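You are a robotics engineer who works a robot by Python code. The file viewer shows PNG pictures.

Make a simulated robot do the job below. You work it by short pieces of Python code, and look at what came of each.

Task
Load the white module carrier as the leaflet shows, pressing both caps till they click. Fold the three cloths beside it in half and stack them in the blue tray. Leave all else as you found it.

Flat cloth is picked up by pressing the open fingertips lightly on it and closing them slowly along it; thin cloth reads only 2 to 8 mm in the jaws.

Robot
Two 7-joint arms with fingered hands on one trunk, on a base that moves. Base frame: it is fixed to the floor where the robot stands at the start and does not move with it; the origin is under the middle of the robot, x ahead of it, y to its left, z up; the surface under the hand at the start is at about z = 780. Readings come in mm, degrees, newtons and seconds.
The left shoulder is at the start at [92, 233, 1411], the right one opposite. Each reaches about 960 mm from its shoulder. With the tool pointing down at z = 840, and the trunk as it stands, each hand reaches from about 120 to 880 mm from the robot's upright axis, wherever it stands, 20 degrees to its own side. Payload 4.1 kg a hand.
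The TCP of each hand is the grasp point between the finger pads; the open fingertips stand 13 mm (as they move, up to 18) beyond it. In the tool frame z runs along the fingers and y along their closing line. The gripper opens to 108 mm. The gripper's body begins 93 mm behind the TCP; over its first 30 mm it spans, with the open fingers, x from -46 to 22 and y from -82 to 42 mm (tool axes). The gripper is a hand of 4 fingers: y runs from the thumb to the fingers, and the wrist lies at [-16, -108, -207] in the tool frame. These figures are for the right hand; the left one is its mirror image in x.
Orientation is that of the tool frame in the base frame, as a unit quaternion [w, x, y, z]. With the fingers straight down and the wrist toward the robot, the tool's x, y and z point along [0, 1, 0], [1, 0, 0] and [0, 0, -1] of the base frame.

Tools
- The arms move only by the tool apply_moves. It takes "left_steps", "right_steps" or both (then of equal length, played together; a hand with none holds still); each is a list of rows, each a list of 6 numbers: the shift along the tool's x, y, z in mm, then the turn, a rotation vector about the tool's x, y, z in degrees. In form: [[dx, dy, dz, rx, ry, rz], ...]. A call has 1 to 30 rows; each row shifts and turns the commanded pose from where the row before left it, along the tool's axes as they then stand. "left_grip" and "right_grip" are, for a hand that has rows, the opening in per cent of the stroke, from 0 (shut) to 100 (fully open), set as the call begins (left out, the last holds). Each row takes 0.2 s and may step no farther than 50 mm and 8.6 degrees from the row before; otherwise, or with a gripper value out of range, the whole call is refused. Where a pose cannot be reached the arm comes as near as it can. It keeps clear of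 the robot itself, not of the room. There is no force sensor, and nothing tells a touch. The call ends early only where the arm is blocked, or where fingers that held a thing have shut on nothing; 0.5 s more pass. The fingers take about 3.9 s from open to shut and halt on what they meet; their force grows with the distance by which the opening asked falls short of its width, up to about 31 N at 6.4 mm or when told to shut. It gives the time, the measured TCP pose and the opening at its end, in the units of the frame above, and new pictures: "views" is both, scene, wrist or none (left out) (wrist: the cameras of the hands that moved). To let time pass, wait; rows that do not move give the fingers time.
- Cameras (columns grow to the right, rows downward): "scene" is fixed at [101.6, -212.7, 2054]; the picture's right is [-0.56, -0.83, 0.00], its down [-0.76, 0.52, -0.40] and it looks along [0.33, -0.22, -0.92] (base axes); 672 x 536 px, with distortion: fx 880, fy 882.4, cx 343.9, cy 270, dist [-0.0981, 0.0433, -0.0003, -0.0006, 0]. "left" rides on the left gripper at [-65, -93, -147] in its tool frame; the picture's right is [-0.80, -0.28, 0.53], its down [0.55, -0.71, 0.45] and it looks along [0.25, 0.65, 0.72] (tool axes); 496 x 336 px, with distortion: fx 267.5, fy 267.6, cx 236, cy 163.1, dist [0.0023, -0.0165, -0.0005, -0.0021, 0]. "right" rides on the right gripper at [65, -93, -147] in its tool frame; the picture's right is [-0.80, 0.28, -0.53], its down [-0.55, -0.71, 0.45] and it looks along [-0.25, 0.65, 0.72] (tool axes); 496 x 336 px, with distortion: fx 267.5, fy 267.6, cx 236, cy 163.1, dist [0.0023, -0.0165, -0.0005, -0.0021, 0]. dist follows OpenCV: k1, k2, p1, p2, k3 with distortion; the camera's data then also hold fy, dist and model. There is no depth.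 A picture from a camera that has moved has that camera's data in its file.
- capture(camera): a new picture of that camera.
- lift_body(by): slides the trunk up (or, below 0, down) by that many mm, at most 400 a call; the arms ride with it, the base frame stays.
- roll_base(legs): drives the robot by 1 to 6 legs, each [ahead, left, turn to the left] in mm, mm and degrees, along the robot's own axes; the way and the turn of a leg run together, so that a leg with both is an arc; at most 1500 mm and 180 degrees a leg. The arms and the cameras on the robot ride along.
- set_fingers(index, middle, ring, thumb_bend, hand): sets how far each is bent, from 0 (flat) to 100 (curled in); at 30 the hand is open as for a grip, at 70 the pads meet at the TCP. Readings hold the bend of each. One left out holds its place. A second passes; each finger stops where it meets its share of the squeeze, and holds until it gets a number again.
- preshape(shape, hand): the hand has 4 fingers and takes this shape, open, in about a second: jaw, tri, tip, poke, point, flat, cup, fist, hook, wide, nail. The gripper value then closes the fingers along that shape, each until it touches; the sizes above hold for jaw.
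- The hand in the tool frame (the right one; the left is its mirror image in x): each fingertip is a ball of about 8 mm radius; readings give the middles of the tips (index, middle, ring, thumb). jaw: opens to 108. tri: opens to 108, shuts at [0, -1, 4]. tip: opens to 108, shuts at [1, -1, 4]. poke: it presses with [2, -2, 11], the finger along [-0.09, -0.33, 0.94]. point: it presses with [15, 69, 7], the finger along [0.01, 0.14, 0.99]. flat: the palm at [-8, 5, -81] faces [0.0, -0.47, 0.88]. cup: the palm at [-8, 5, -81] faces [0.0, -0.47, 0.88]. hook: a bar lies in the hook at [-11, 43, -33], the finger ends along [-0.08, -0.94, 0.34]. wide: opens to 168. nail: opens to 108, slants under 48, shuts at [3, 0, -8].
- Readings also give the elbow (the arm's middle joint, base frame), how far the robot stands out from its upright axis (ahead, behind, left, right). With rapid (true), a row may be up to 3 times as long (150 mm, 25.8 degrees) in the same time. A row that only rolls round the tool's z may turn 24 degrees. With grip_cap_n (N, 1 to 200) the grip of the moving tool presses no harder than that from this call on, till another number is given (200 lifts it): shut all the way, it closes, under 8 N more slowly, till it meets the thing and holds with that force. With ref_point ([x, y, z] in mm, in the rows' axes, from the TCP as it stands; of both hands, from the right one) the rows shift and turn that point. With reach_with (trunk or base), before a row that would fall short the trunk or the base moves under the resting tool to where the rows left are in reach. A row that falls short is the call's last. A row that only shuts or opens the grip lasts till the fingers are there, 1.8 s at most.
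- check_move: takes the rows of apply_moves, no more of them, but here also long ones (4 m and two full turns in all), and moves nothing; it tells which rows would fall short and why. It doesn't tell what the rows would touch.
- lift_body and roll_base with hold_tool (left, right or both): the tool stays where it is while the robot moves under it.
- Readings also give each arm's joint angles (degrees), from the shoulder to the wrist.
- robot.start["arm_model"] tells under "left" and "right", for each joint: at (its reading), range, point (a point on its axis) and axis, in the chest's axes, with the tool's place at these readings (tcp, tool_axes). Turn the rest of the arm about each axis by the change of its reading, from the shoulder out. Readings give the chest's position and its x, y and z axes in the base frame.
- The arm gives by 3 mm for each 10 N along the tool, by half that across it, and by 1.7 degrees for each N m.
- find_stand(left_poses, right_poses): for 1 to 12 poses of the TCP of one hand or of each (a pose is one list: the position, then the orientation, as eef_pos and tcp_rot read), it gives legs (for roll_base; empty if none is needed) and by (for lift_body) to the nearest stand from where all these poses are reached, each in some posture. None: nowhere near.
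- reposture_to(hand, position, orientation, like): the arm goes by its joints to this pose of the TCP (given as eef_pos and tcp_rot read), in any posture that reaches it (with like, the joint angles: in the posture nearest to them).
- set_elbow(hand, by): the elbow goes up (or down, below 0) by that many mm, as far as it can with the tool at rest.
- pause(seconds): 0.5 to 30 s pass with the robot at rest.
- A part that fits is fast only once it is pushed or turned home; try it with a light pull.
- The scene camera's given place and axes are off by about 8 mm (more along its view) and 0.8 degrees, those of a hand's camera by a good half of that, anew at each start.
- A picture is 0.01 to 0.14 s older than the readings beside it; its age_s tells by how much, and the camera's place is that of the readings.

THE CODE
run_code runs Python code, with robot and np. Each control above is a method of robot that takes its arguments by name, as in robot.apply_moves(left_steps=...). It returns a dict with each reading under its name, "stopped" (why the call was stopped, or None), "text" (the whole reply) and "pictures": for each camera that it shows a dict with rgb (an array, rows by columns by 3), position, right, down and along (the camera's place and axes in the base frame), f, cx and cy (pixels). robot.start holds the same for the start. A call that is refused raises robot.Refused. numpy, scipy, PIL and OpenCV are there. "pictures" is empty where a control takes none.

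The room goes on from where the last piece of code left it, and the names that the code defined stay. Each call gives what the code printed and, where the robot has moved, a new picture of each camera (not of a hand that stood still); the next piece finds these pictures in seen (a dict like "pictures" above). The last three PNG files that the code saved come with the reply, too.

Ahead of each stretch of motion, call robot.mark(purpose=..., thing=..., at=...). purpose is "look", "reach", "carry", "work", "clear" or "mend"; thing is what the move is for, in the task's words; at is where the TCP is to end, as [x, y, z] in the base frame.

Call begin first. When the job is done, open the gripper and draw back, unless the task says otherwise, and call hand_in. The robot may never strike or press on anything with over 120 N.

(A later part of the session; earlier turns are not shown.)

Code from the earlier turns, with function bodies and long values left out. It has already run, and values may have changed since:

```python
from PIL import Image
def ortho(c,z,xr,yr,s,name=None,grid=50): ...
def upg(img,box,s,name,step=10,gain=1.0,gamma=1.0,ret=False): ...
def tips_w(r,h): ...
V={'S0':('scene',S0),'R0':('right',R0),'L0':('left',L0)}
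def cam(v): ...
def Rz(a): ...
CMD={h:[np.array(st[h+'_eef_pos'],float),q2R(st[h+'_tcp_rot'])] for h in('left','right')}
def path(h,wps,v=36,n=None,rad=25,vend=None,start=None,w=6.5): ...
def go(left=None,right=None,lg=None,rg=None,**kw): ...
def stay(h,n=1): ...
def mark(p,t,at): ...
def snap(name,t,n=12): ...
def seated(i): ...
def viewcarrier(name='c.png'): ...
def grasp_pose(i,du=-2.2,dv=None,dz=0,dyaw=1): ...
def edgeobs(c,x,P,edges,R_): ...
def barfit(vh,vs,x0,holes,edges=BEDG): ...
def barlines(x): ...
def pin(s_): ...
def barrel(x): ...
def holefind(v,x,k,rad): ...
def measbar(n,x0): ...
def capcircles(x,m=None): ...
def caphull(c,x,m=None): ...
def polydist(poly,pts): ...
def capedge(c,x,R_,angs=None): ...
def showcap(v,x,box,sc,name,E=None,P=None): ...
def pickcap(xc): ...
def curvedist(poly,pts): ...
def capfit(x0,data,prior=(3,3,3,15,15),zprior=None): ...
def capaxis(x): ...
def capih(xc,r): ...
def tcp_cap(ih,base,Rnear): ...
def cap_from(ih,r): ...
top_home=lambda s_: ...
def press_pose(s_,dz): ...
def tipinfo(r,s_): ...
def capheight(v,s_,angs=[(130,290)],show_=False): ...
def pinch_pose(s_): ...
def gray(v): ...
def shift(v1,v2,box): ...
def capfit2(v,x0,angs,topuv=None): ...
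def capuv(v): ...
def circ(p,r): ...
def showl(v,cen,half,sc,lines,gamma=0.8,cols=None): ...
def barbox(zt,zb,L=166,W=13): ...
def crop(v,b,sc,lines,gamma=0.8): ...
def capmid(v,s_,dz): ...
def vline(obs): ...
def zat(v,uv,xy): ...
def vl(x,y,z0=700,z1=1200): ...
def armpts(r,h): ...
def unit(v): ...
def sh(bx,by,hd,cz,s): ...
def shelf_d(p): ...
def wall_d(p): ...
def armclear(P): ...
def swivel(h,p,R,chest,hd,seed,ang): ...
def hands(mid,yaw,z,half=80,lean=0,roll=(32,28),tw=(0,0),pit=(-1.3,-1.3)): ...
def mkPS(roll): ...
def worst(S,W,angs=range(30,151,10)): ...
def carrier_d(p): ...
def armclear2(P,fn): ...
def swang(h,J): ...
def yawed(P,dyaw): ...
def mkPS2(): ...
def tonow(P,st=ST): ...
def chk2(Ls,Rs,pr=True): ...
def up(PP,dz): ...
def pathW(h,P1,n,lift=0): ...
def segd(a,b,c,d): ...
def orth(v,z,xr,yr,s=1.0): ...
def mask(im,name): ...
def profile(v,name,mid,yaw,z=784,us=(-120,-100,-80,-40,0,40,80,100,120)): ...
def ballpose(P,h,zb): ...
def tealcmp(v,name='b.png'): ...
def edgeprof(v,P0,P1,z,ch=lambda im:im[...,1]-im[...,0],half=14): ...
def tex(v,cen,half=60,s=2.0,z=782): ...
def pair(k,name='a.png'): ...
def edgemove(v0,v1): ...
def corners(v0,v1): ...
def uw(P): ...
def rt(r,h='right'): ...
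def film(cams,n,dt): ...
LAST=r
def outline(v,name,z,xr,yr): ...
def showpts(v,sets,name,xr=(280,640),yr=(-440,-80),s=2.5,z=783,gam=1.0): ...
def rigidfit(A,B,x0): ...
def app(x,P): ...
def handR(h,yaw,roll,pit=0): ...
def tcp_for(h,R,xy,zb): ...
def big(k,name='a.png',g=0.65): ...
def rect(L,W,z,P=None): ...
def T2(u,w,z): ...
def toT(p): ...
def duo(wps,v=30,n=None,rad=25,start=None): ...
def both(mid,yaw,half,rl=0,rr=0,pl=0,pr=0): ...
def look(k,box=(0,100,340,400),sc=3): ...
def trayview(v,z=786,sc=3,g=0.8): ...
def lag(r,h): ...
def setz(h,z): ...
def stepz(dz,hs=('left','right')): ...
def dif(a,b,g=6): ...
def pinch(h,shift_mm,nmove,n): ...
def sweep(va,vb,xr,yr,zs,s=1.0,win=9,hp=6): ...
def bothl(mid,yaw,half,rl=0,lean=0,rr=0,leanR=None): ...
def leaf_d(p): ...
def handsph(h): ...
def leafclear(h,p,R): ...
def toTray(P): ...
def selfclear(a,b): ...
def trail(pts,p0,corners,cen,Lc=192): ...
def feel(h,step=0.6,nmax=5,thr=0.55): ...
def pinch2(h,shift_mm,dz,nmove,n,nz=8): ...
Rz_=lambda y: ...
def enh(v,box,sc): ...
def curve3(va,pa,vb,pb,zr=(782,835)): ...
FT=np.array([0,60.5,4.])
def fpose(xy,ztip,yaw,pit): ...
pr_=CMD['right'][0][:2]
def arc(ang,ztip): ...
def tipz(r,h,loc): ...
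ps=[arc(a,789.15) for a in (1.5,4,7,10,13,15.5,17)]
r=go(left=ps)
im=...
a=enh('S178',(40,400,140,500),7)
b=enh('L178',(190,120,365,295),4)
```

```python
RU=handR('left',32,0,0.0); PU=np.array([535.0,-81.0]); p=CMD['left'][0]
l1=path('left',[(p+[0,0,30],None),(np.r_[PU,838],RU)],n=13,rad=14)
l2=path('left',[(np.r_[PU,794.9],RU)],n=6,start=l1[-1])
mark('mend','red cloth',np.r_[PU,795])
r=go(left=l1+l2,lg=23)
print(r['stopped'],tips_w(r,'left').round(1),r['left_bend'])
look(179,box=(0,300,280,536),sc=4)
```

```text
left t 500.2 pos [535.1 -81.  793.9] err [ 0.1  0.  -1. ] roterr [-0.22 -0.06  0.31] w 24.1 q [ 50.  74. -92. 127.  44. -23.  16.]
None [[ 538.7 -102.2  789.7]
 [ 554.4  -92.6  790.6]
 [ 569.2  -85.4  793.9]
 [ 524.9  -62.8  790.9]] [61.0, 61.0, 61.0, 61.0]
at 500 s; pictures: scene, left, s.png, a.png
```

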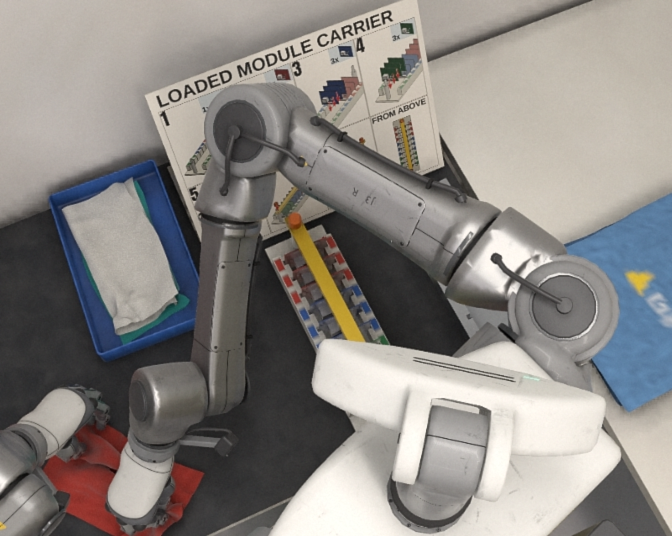

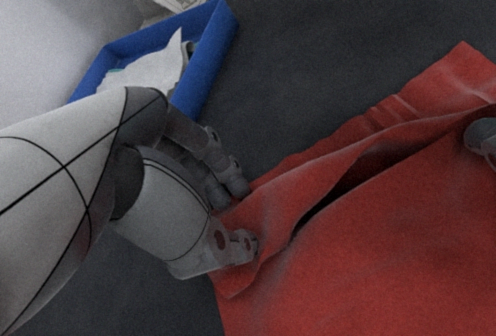

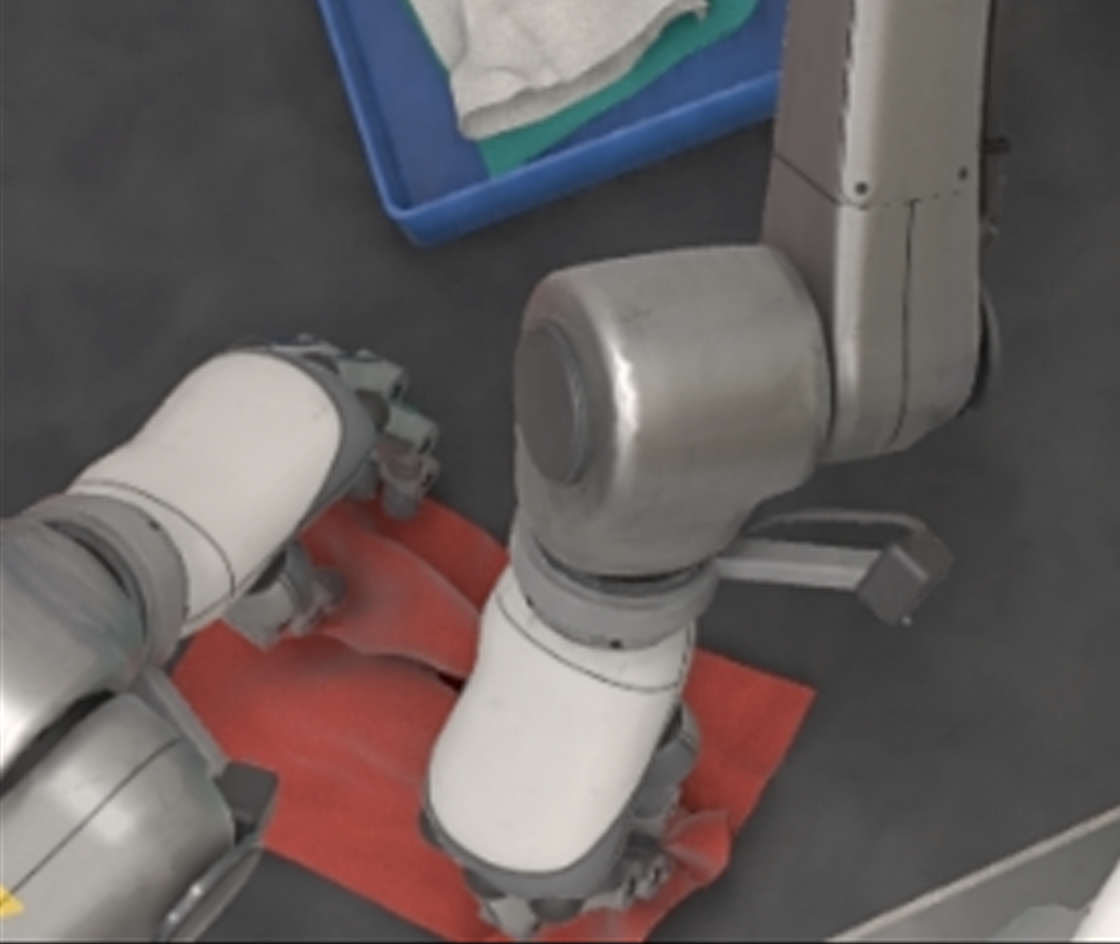

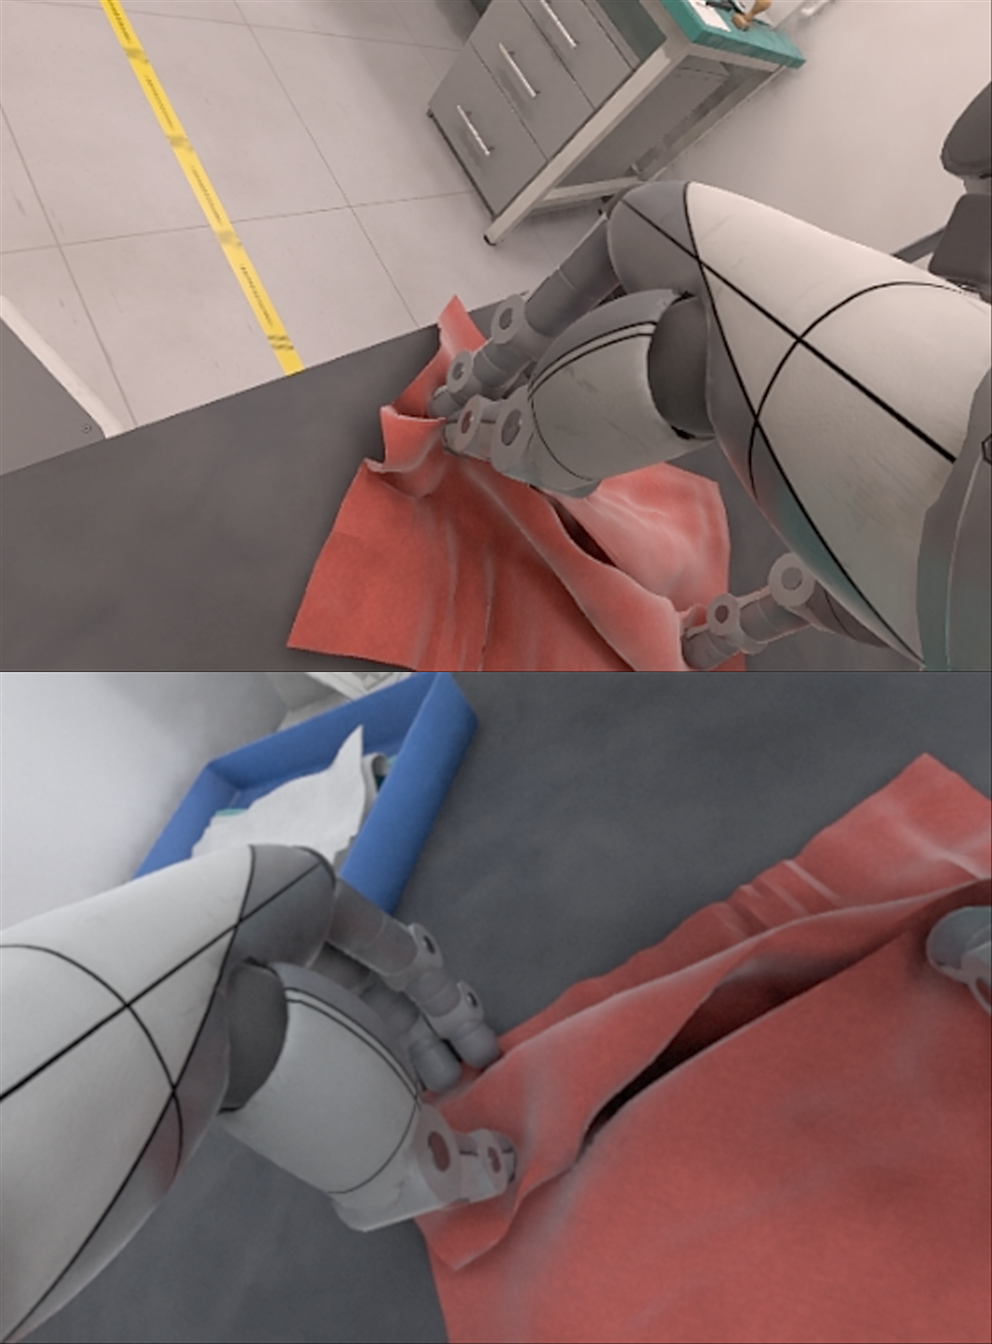

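```python
r=pinch2('left',8,0.4,5,7,nz=5)
print(r['stopped'],r['left_fingertips'])
p1=CMD['left'][0].copy()
def arcU(ang,z): return (np.r_[pr_+Rz(-ang)[:2,:2]@(p1[:2]-pr_),z],handR('left',32-ang,0,0))
ps=[arcU(a,z) for a,z in [(0.7,798),(2.5,804),(5.5,808),(9,810),(12,810),(14,810)]]
mark('mend','red cloth',ps[-1][0])
r=go(left=ps)
print(r['stopped'],r['left_fingertips'])
look(180,box=(0,300,280,536),sc=4)
```

```text
left t 502.1 pos [532.  -74.8 794.7] err [ 1.24 -0.58  0.2 ] roterr [-0.39  0.13  0.42] w 0.0 q [ 50.  75. -92. 127.  44. -22.  16.]
None [[-9.0, 5.2, 4.9], [6.0, 6.4, 5.1], [27.5, 0.8, 2.1], [-1.2, -8.8, 3.7]]
left t 503.8 pos [ 536.5 -111.2  809. ] err [ 0.35  0.7  -1.  ] roterr [-0.24  0.08  0.28] w 0.0 q [  66.   71. -104.  128.   61.  -19.   -1.]
None [[-9.6, 3.4, 5.4], [6.5, 4.0, 4.5], [26.2, -0.2, 0.0], [-1.2, -8.8, 3.7]]
at 504 s; pictures: scene, left, s.png, a.png
```

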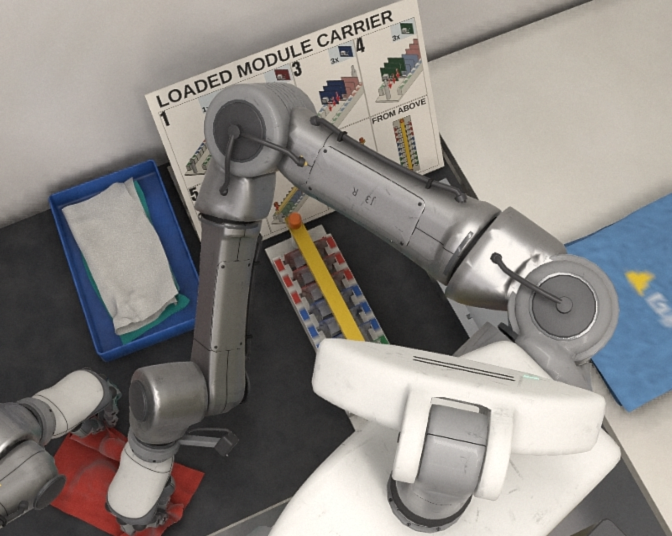

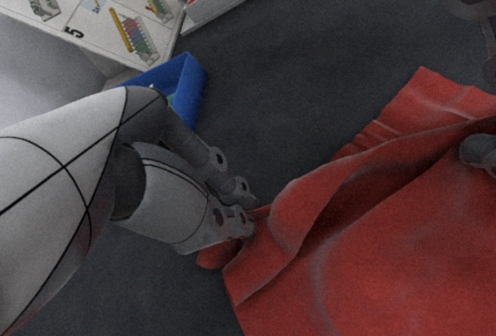

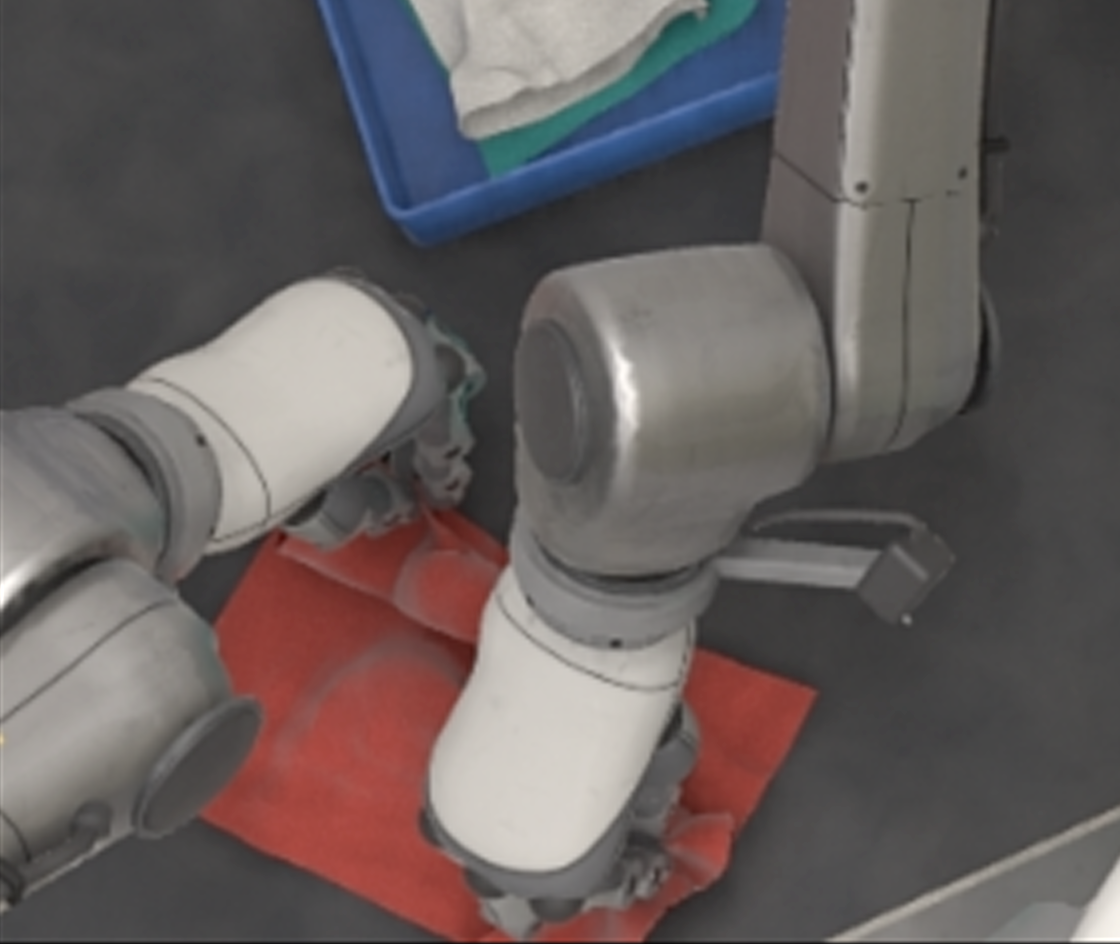

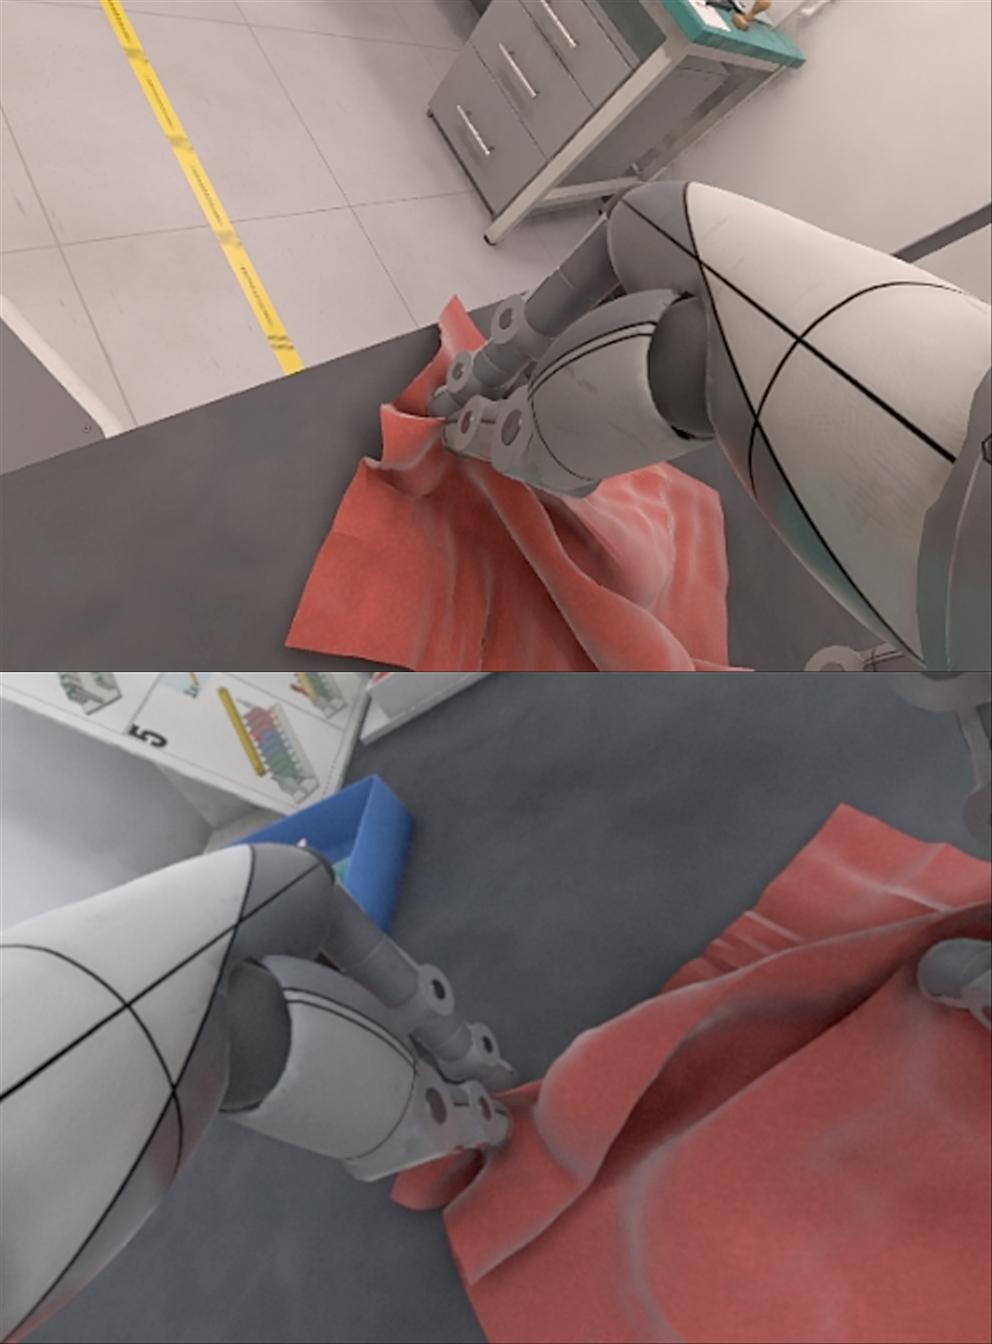

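```python
ps=[arcU(a,z) for a,z in [(16,811),(20,813),(24.5,813),(29,811),(33,808),(35.5,805),(36.5,804)]]
print([round(selfclear(a,tuple(CMD['right']))) for a in ps])
mark('mend','red cloth',ps[-1][0])
r=go(left=ps)
print(r['stopped'],r['left_fingertips'])
look(181,box=(0,300,280,536),sc=4)
im=np.hstack([ortho(cam(v),782.5,(290,670),(-250,130),1.45,None) for v in ['S181','L181','R181']]); Image.fromarray(im).save('b.png')
```

```text
[31, 32, 29, 27, 24, 22, 21]
left t 505.7 pos [ 525.4 -171.3  802.8] err [-0.05  0.59 -1.2 ] roterr [-0.24 -0.33  0.31] w 0.0 q [  81.   58. -115.  125.   92.  -17.  -35.]
None [[-9.6, 3.4, 5.4], [6.5, 4.0, 4.5], [26.2, -0.2, 0.0], [-1.2, -8.8, 3.7]]
at 506 s; pictures: scene, left, s.png, a.png, b.png
```

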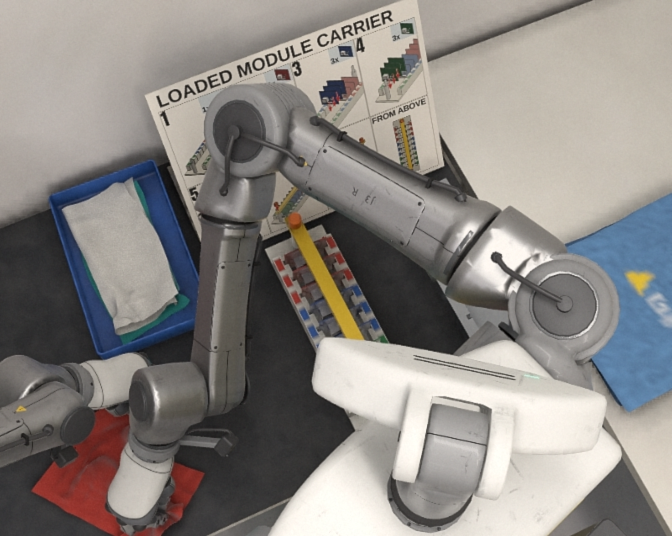

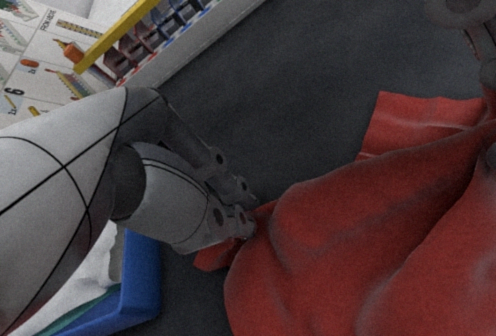

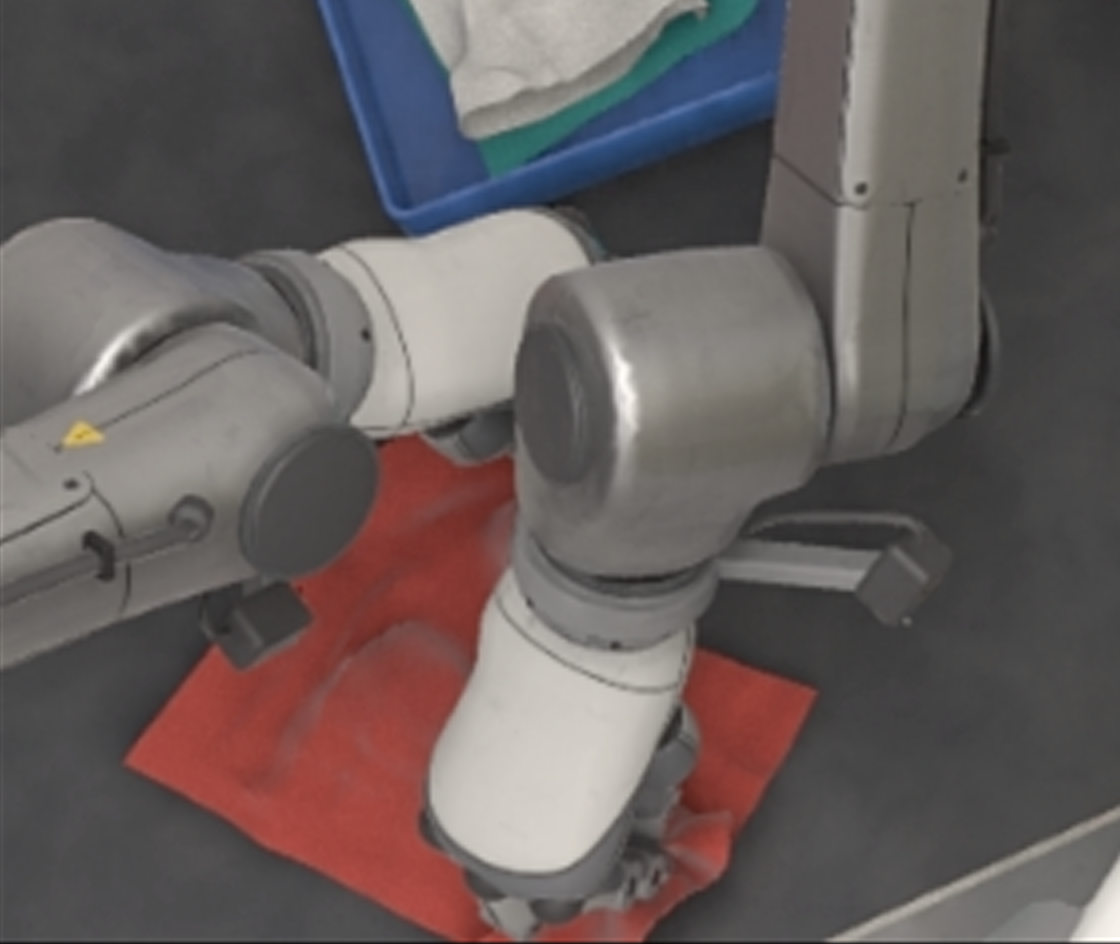

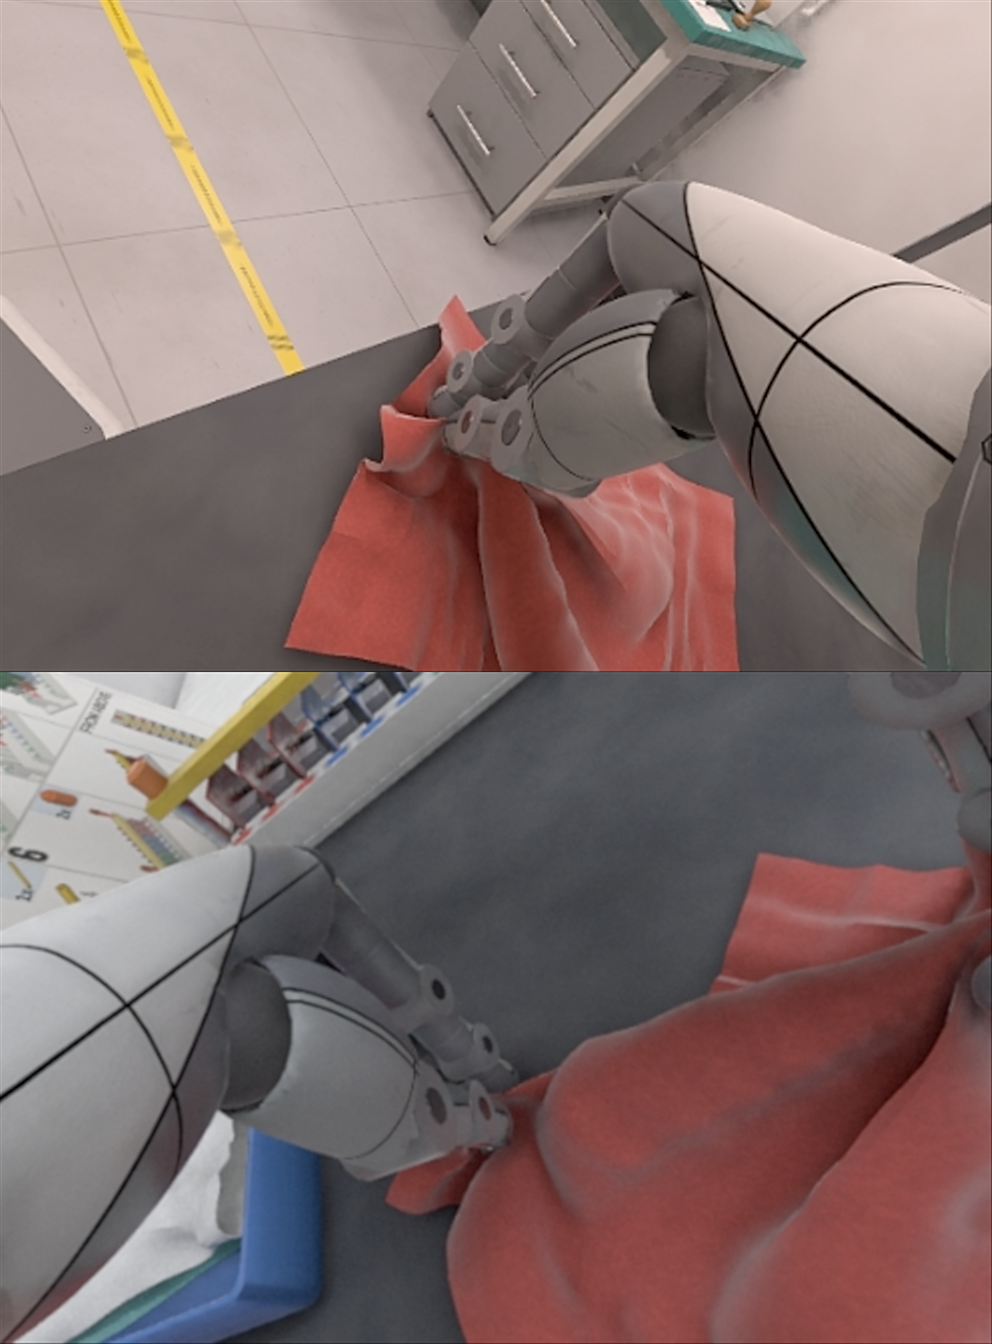

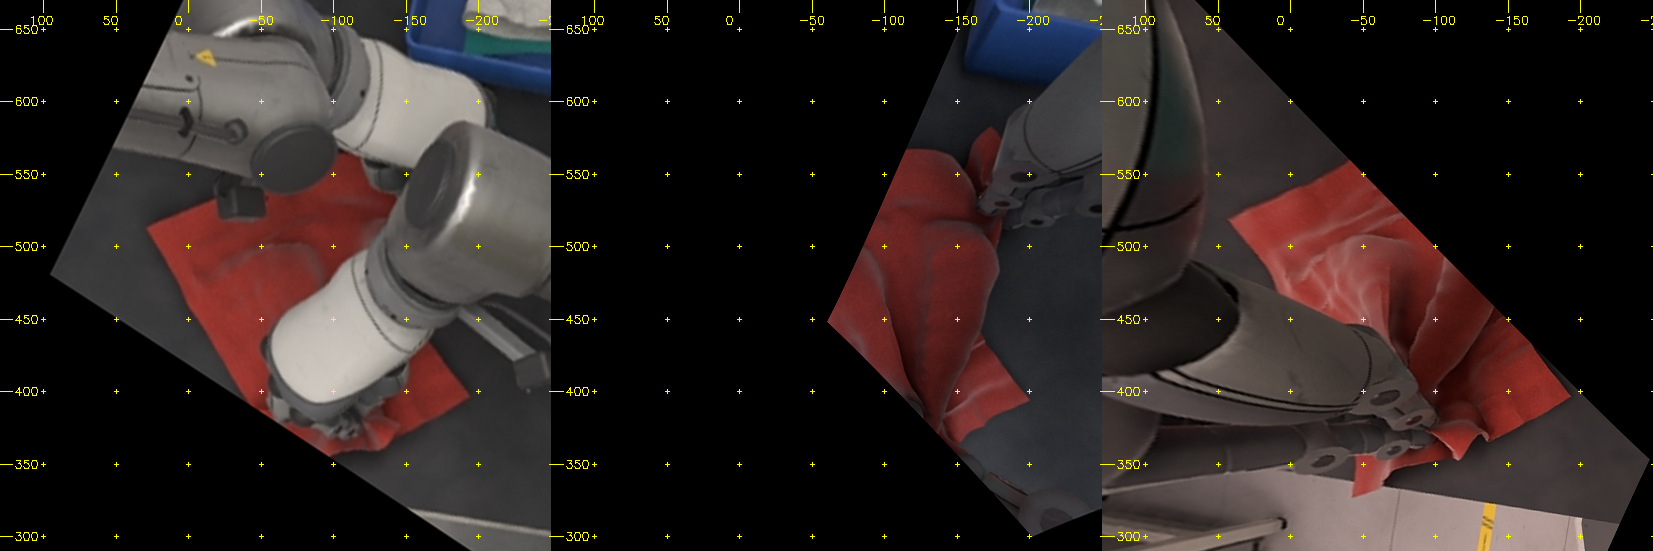

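```python
p,R=CMD['left']
mark('clear','red cloth',p+[0,0,30])
r=go(left=[(p+[0,-2,-3],R),(p+[0,-4,-5],R)])
p=CMD['left'][0]
RM=handR('left',15,0,0.2); PM=np.array([531.0,-80.0])
l1=stay('left',3)+path('left',[(p+[1,2,36],None),(np.r_[PM,836],RM)],n=10,rad=16)
mark('reach','red cloth',np.r_[PM,794])
r=go(left=l1,lg=58)
print(r['stopped'],tips_w(r,'left').round(1))
look(182,box=(0,300,280,536),sc=4)
im=np.hstack([ortho(cam(v),783.5,(370,630),(-210,60),2.0,None,grid=20) for v in ['S182','L182','R182']]); Image.fromarray(im).save('b.png')
```

```text
left t 506.6 pos [ 525.9 -175.6  797.9] err [ 0.45  0.29 -1.1 ] roterr [-0.13 -0.34  0.31] w 0.0 q [  80.   57. -115.  124.   90.  -17.  -33.]
left t 510.7 pos [531.5 -79.1 834.5] err [ 0.5  0.9 -1.5] roterr [-0.41 -0.14  0.07] w 61.9 q [  81.   74. -117.  129.   82.  -14.  -20.]
None [[ 534.1 -118.6  830. ]
 [ 550.2 -114.6  830.7]
 [ 568.7 -109.5  835. ]
 [ 524.7  -40.4  831.2]]
at 511 s; pictures: scene, left, s.png, a.png, b.png
```

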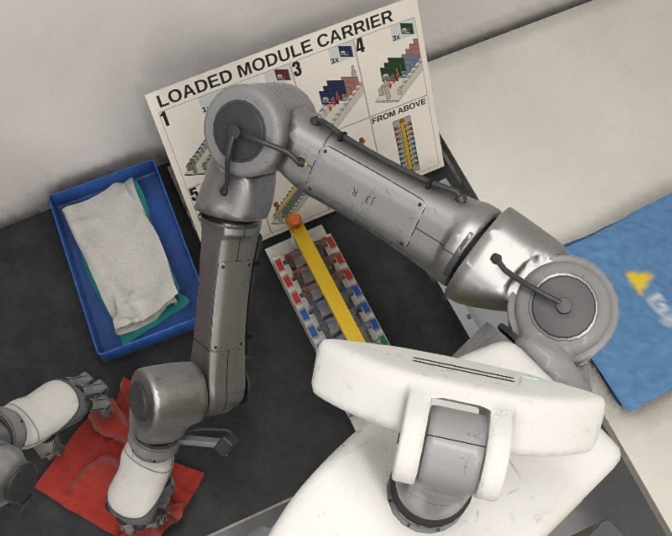

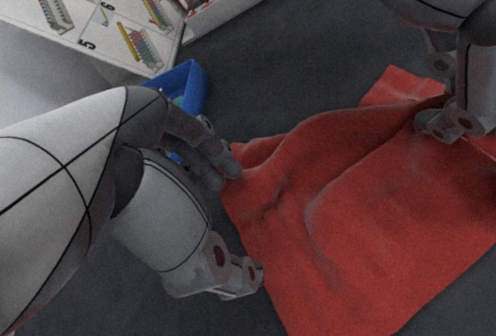

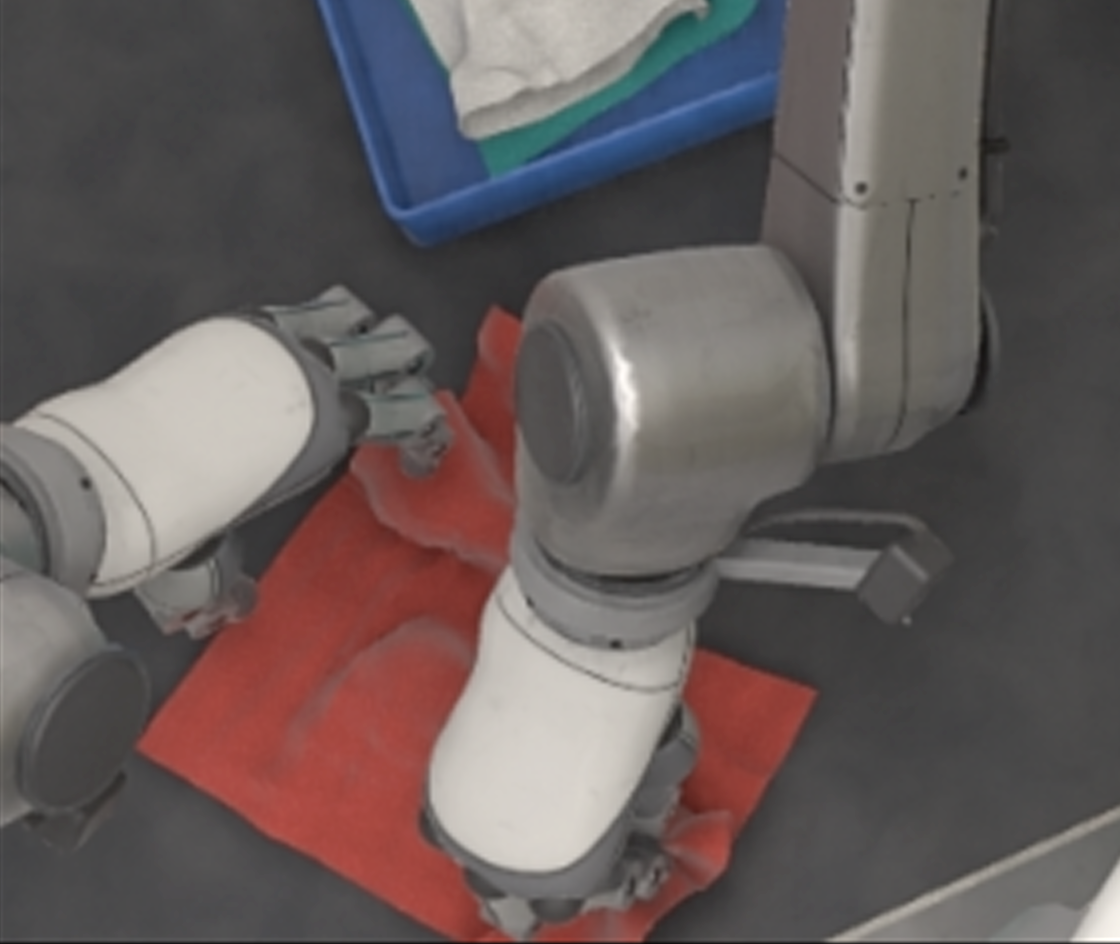

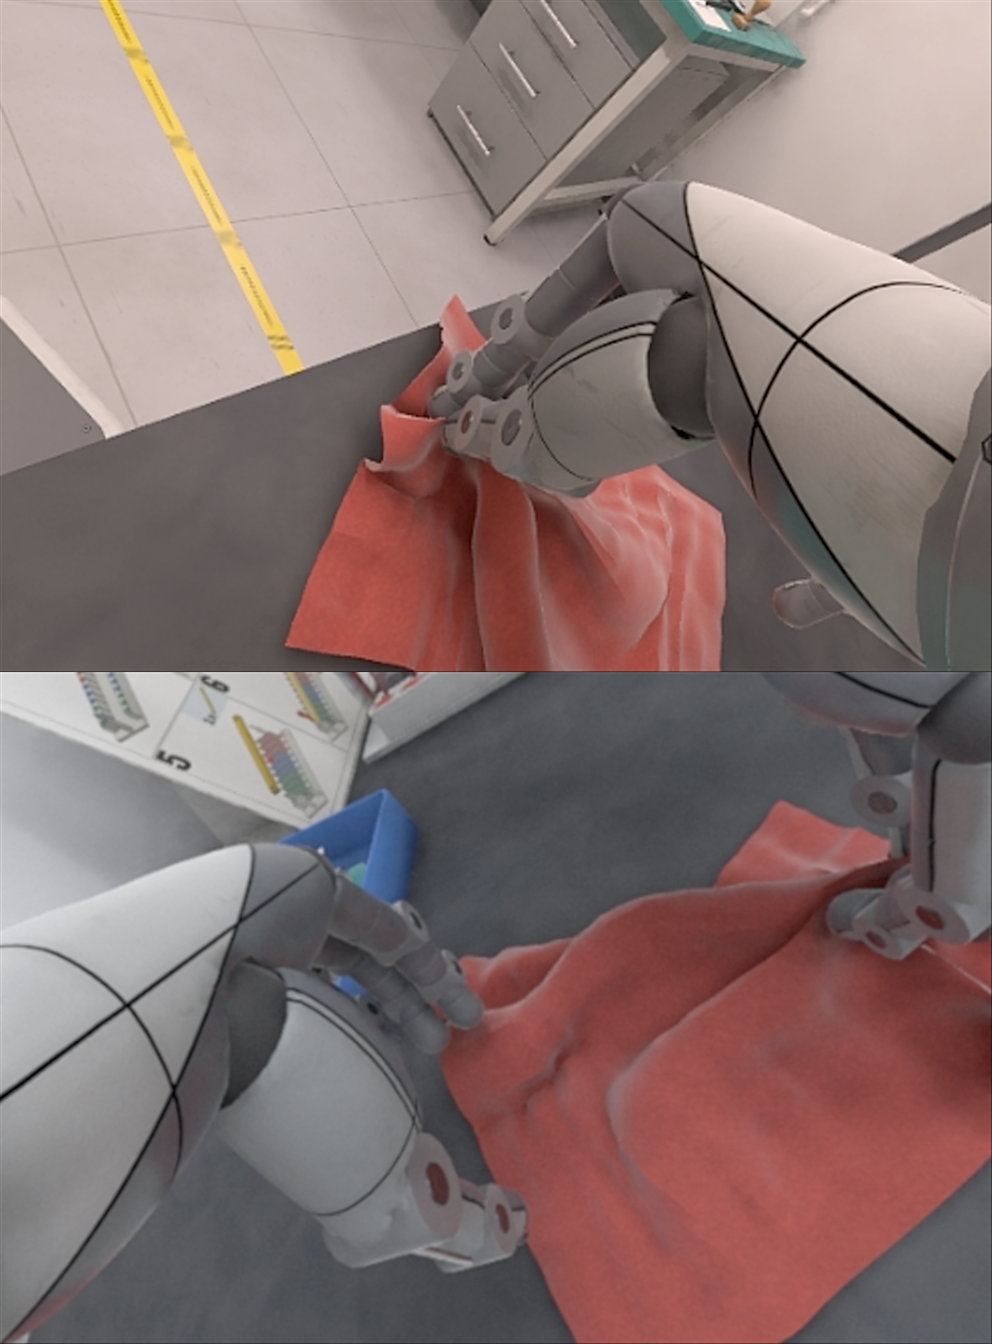

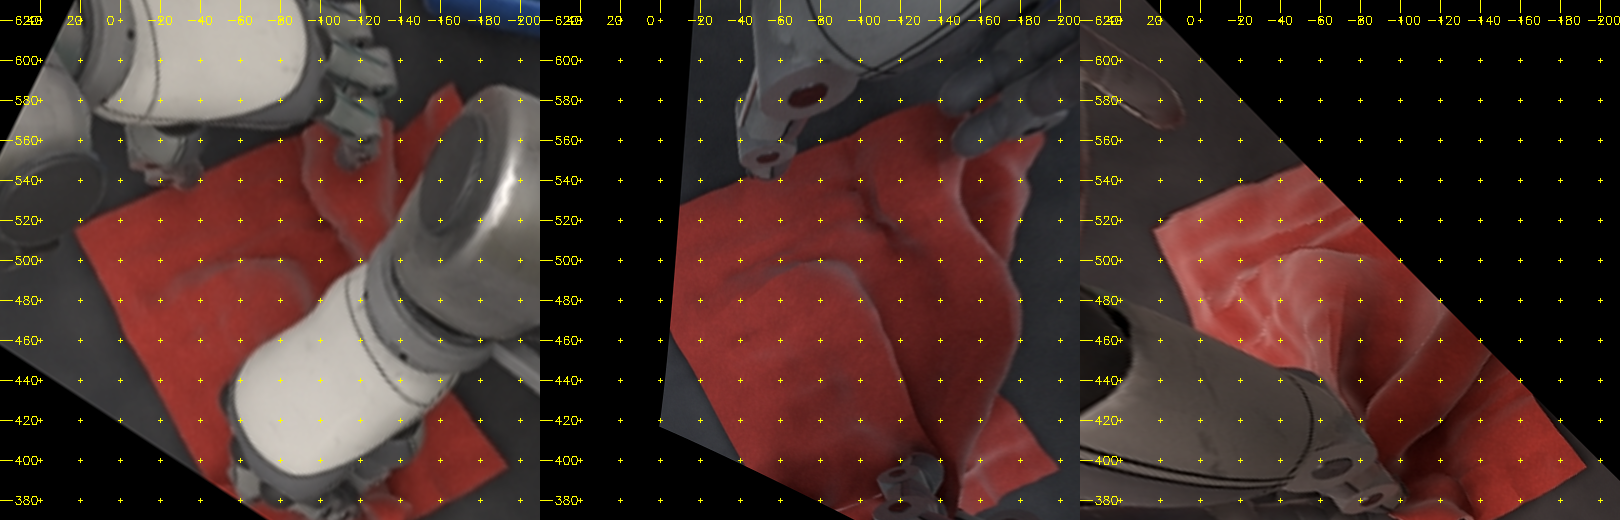

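```python
look(183)
```

```text
at 511 s; pictures: s.png, a.png
```

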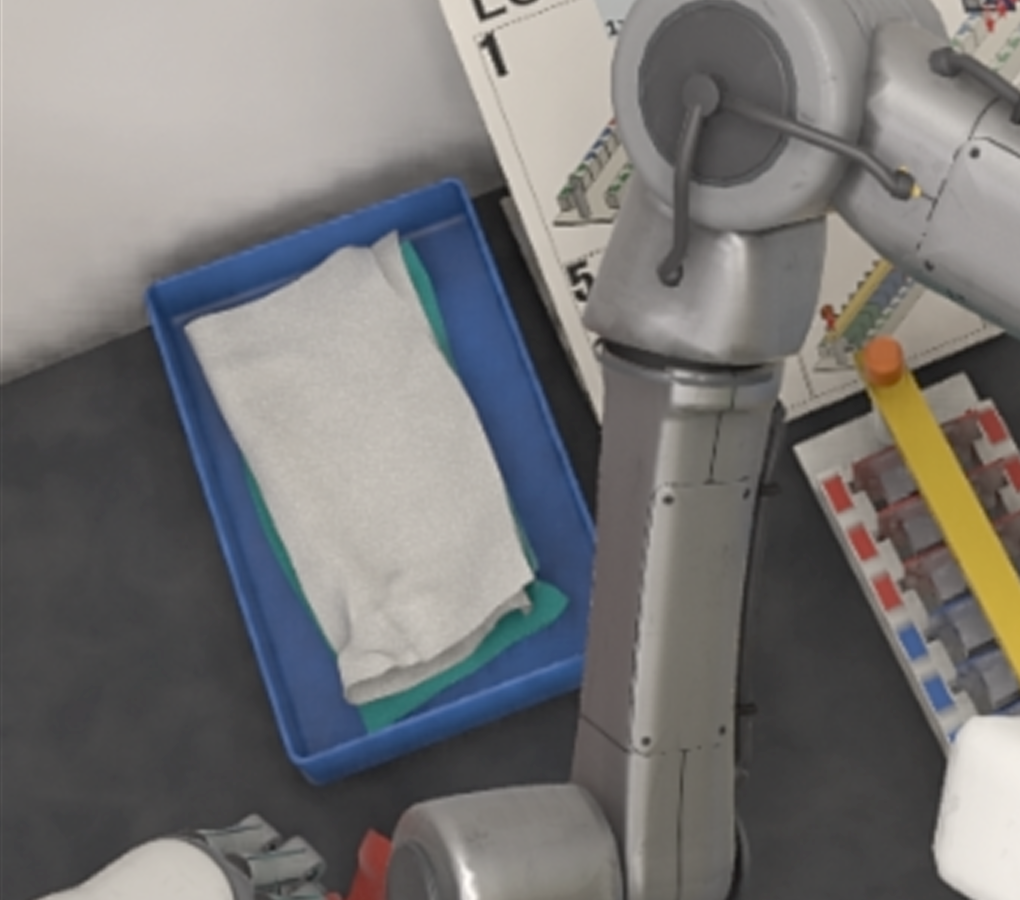

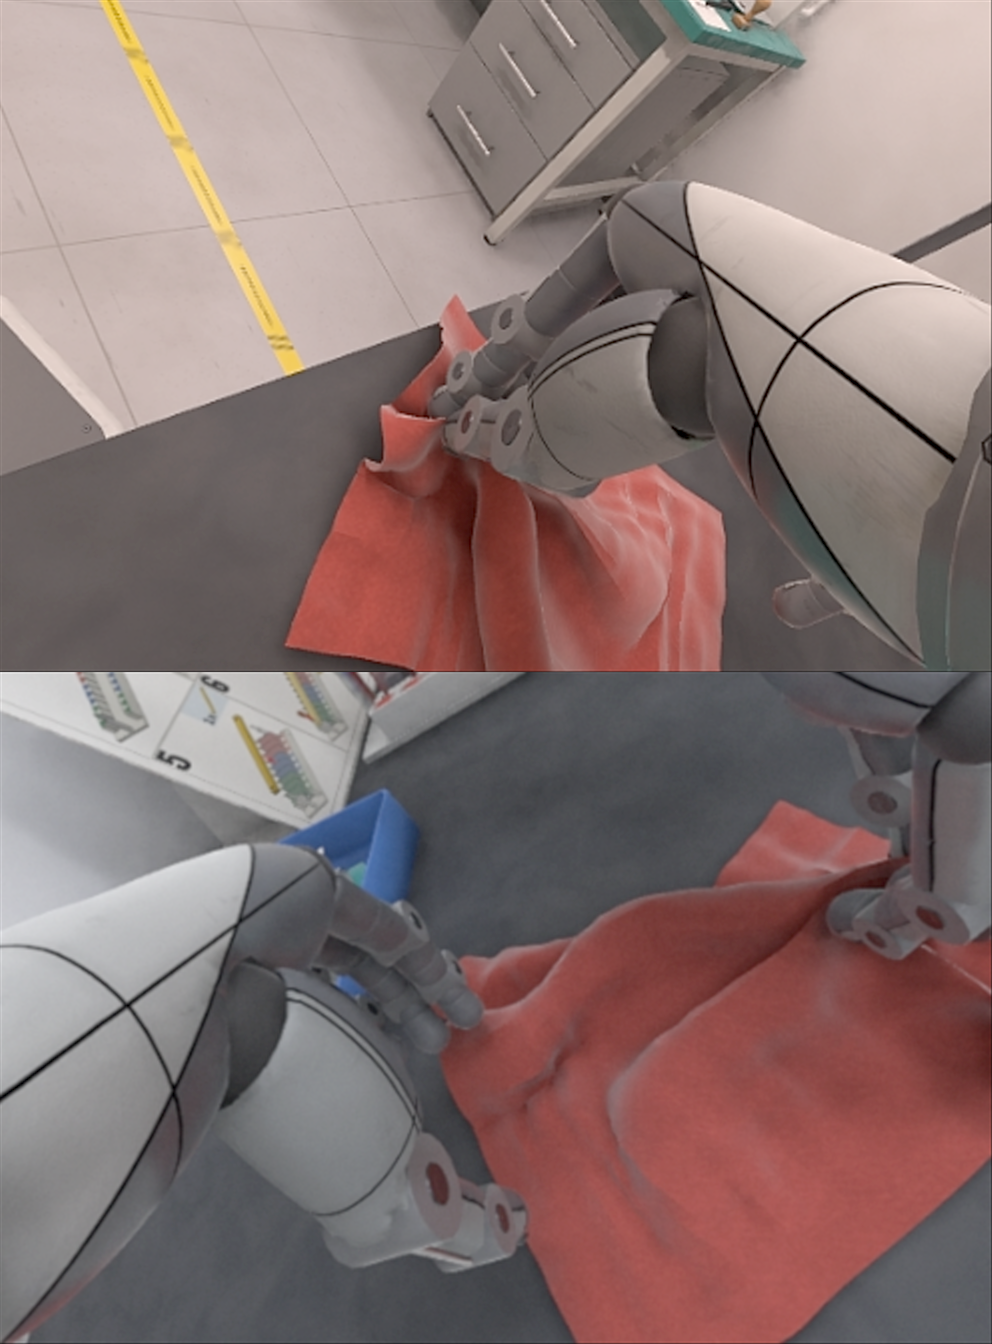

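```python
Image.fromarray(upg(V['S183'][1]['rgb'],np.array((0,330,260,536)),4,None,0,ret=True,gamma=0.8)).save('s.png')
print(tips_w(LAST,'left'),tips_w(LAST,'right'))
```

```text
[[ 534.15 -118.57  829.96]
 [ 550.17 -114.6   830.72]
 [ 568.7  -109.54  834.97]
 [ 524.68  -40.36  831.25]] [[ 367.15 -115.69  818.98]
 [ 386.32 -104.14  821.06]
 [ 403.66 -102.43  823.27]
 [ 378.6  -118.78  822.08]]
at 511 s; pictures: s.png
```

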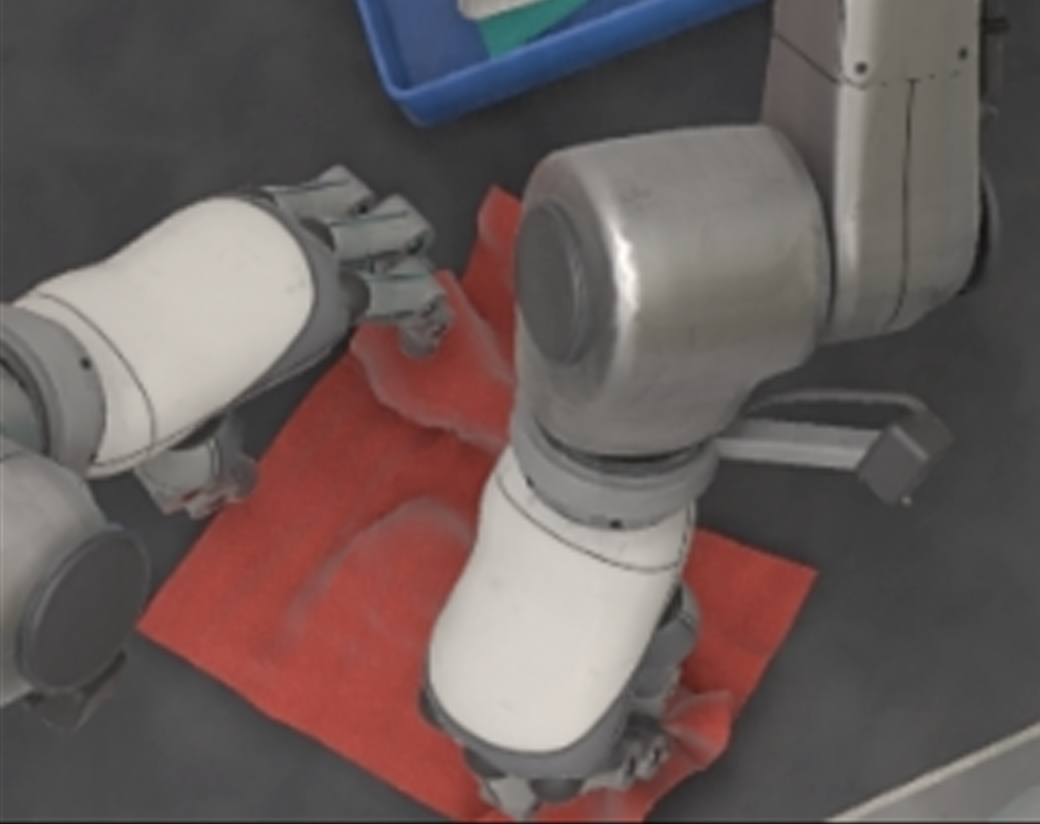

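```python
a=ortho(cam('S183'),783,(340,620),(-230,60),3.4,None,grid=20)
b=ortho(cam('L183'),783,(340,620),(-230,60),3.4,None,grid=20)
def gm(a,g=0.8): return (np.clip(a/255,0,1)**g*255).astype(np.uint8)
Image.fromarray(gm(a)).save('a.png'); Image.fromarray(gm(b)).save('b.png')
```

```text
at 511 s; pictures: a.png, b.png
```

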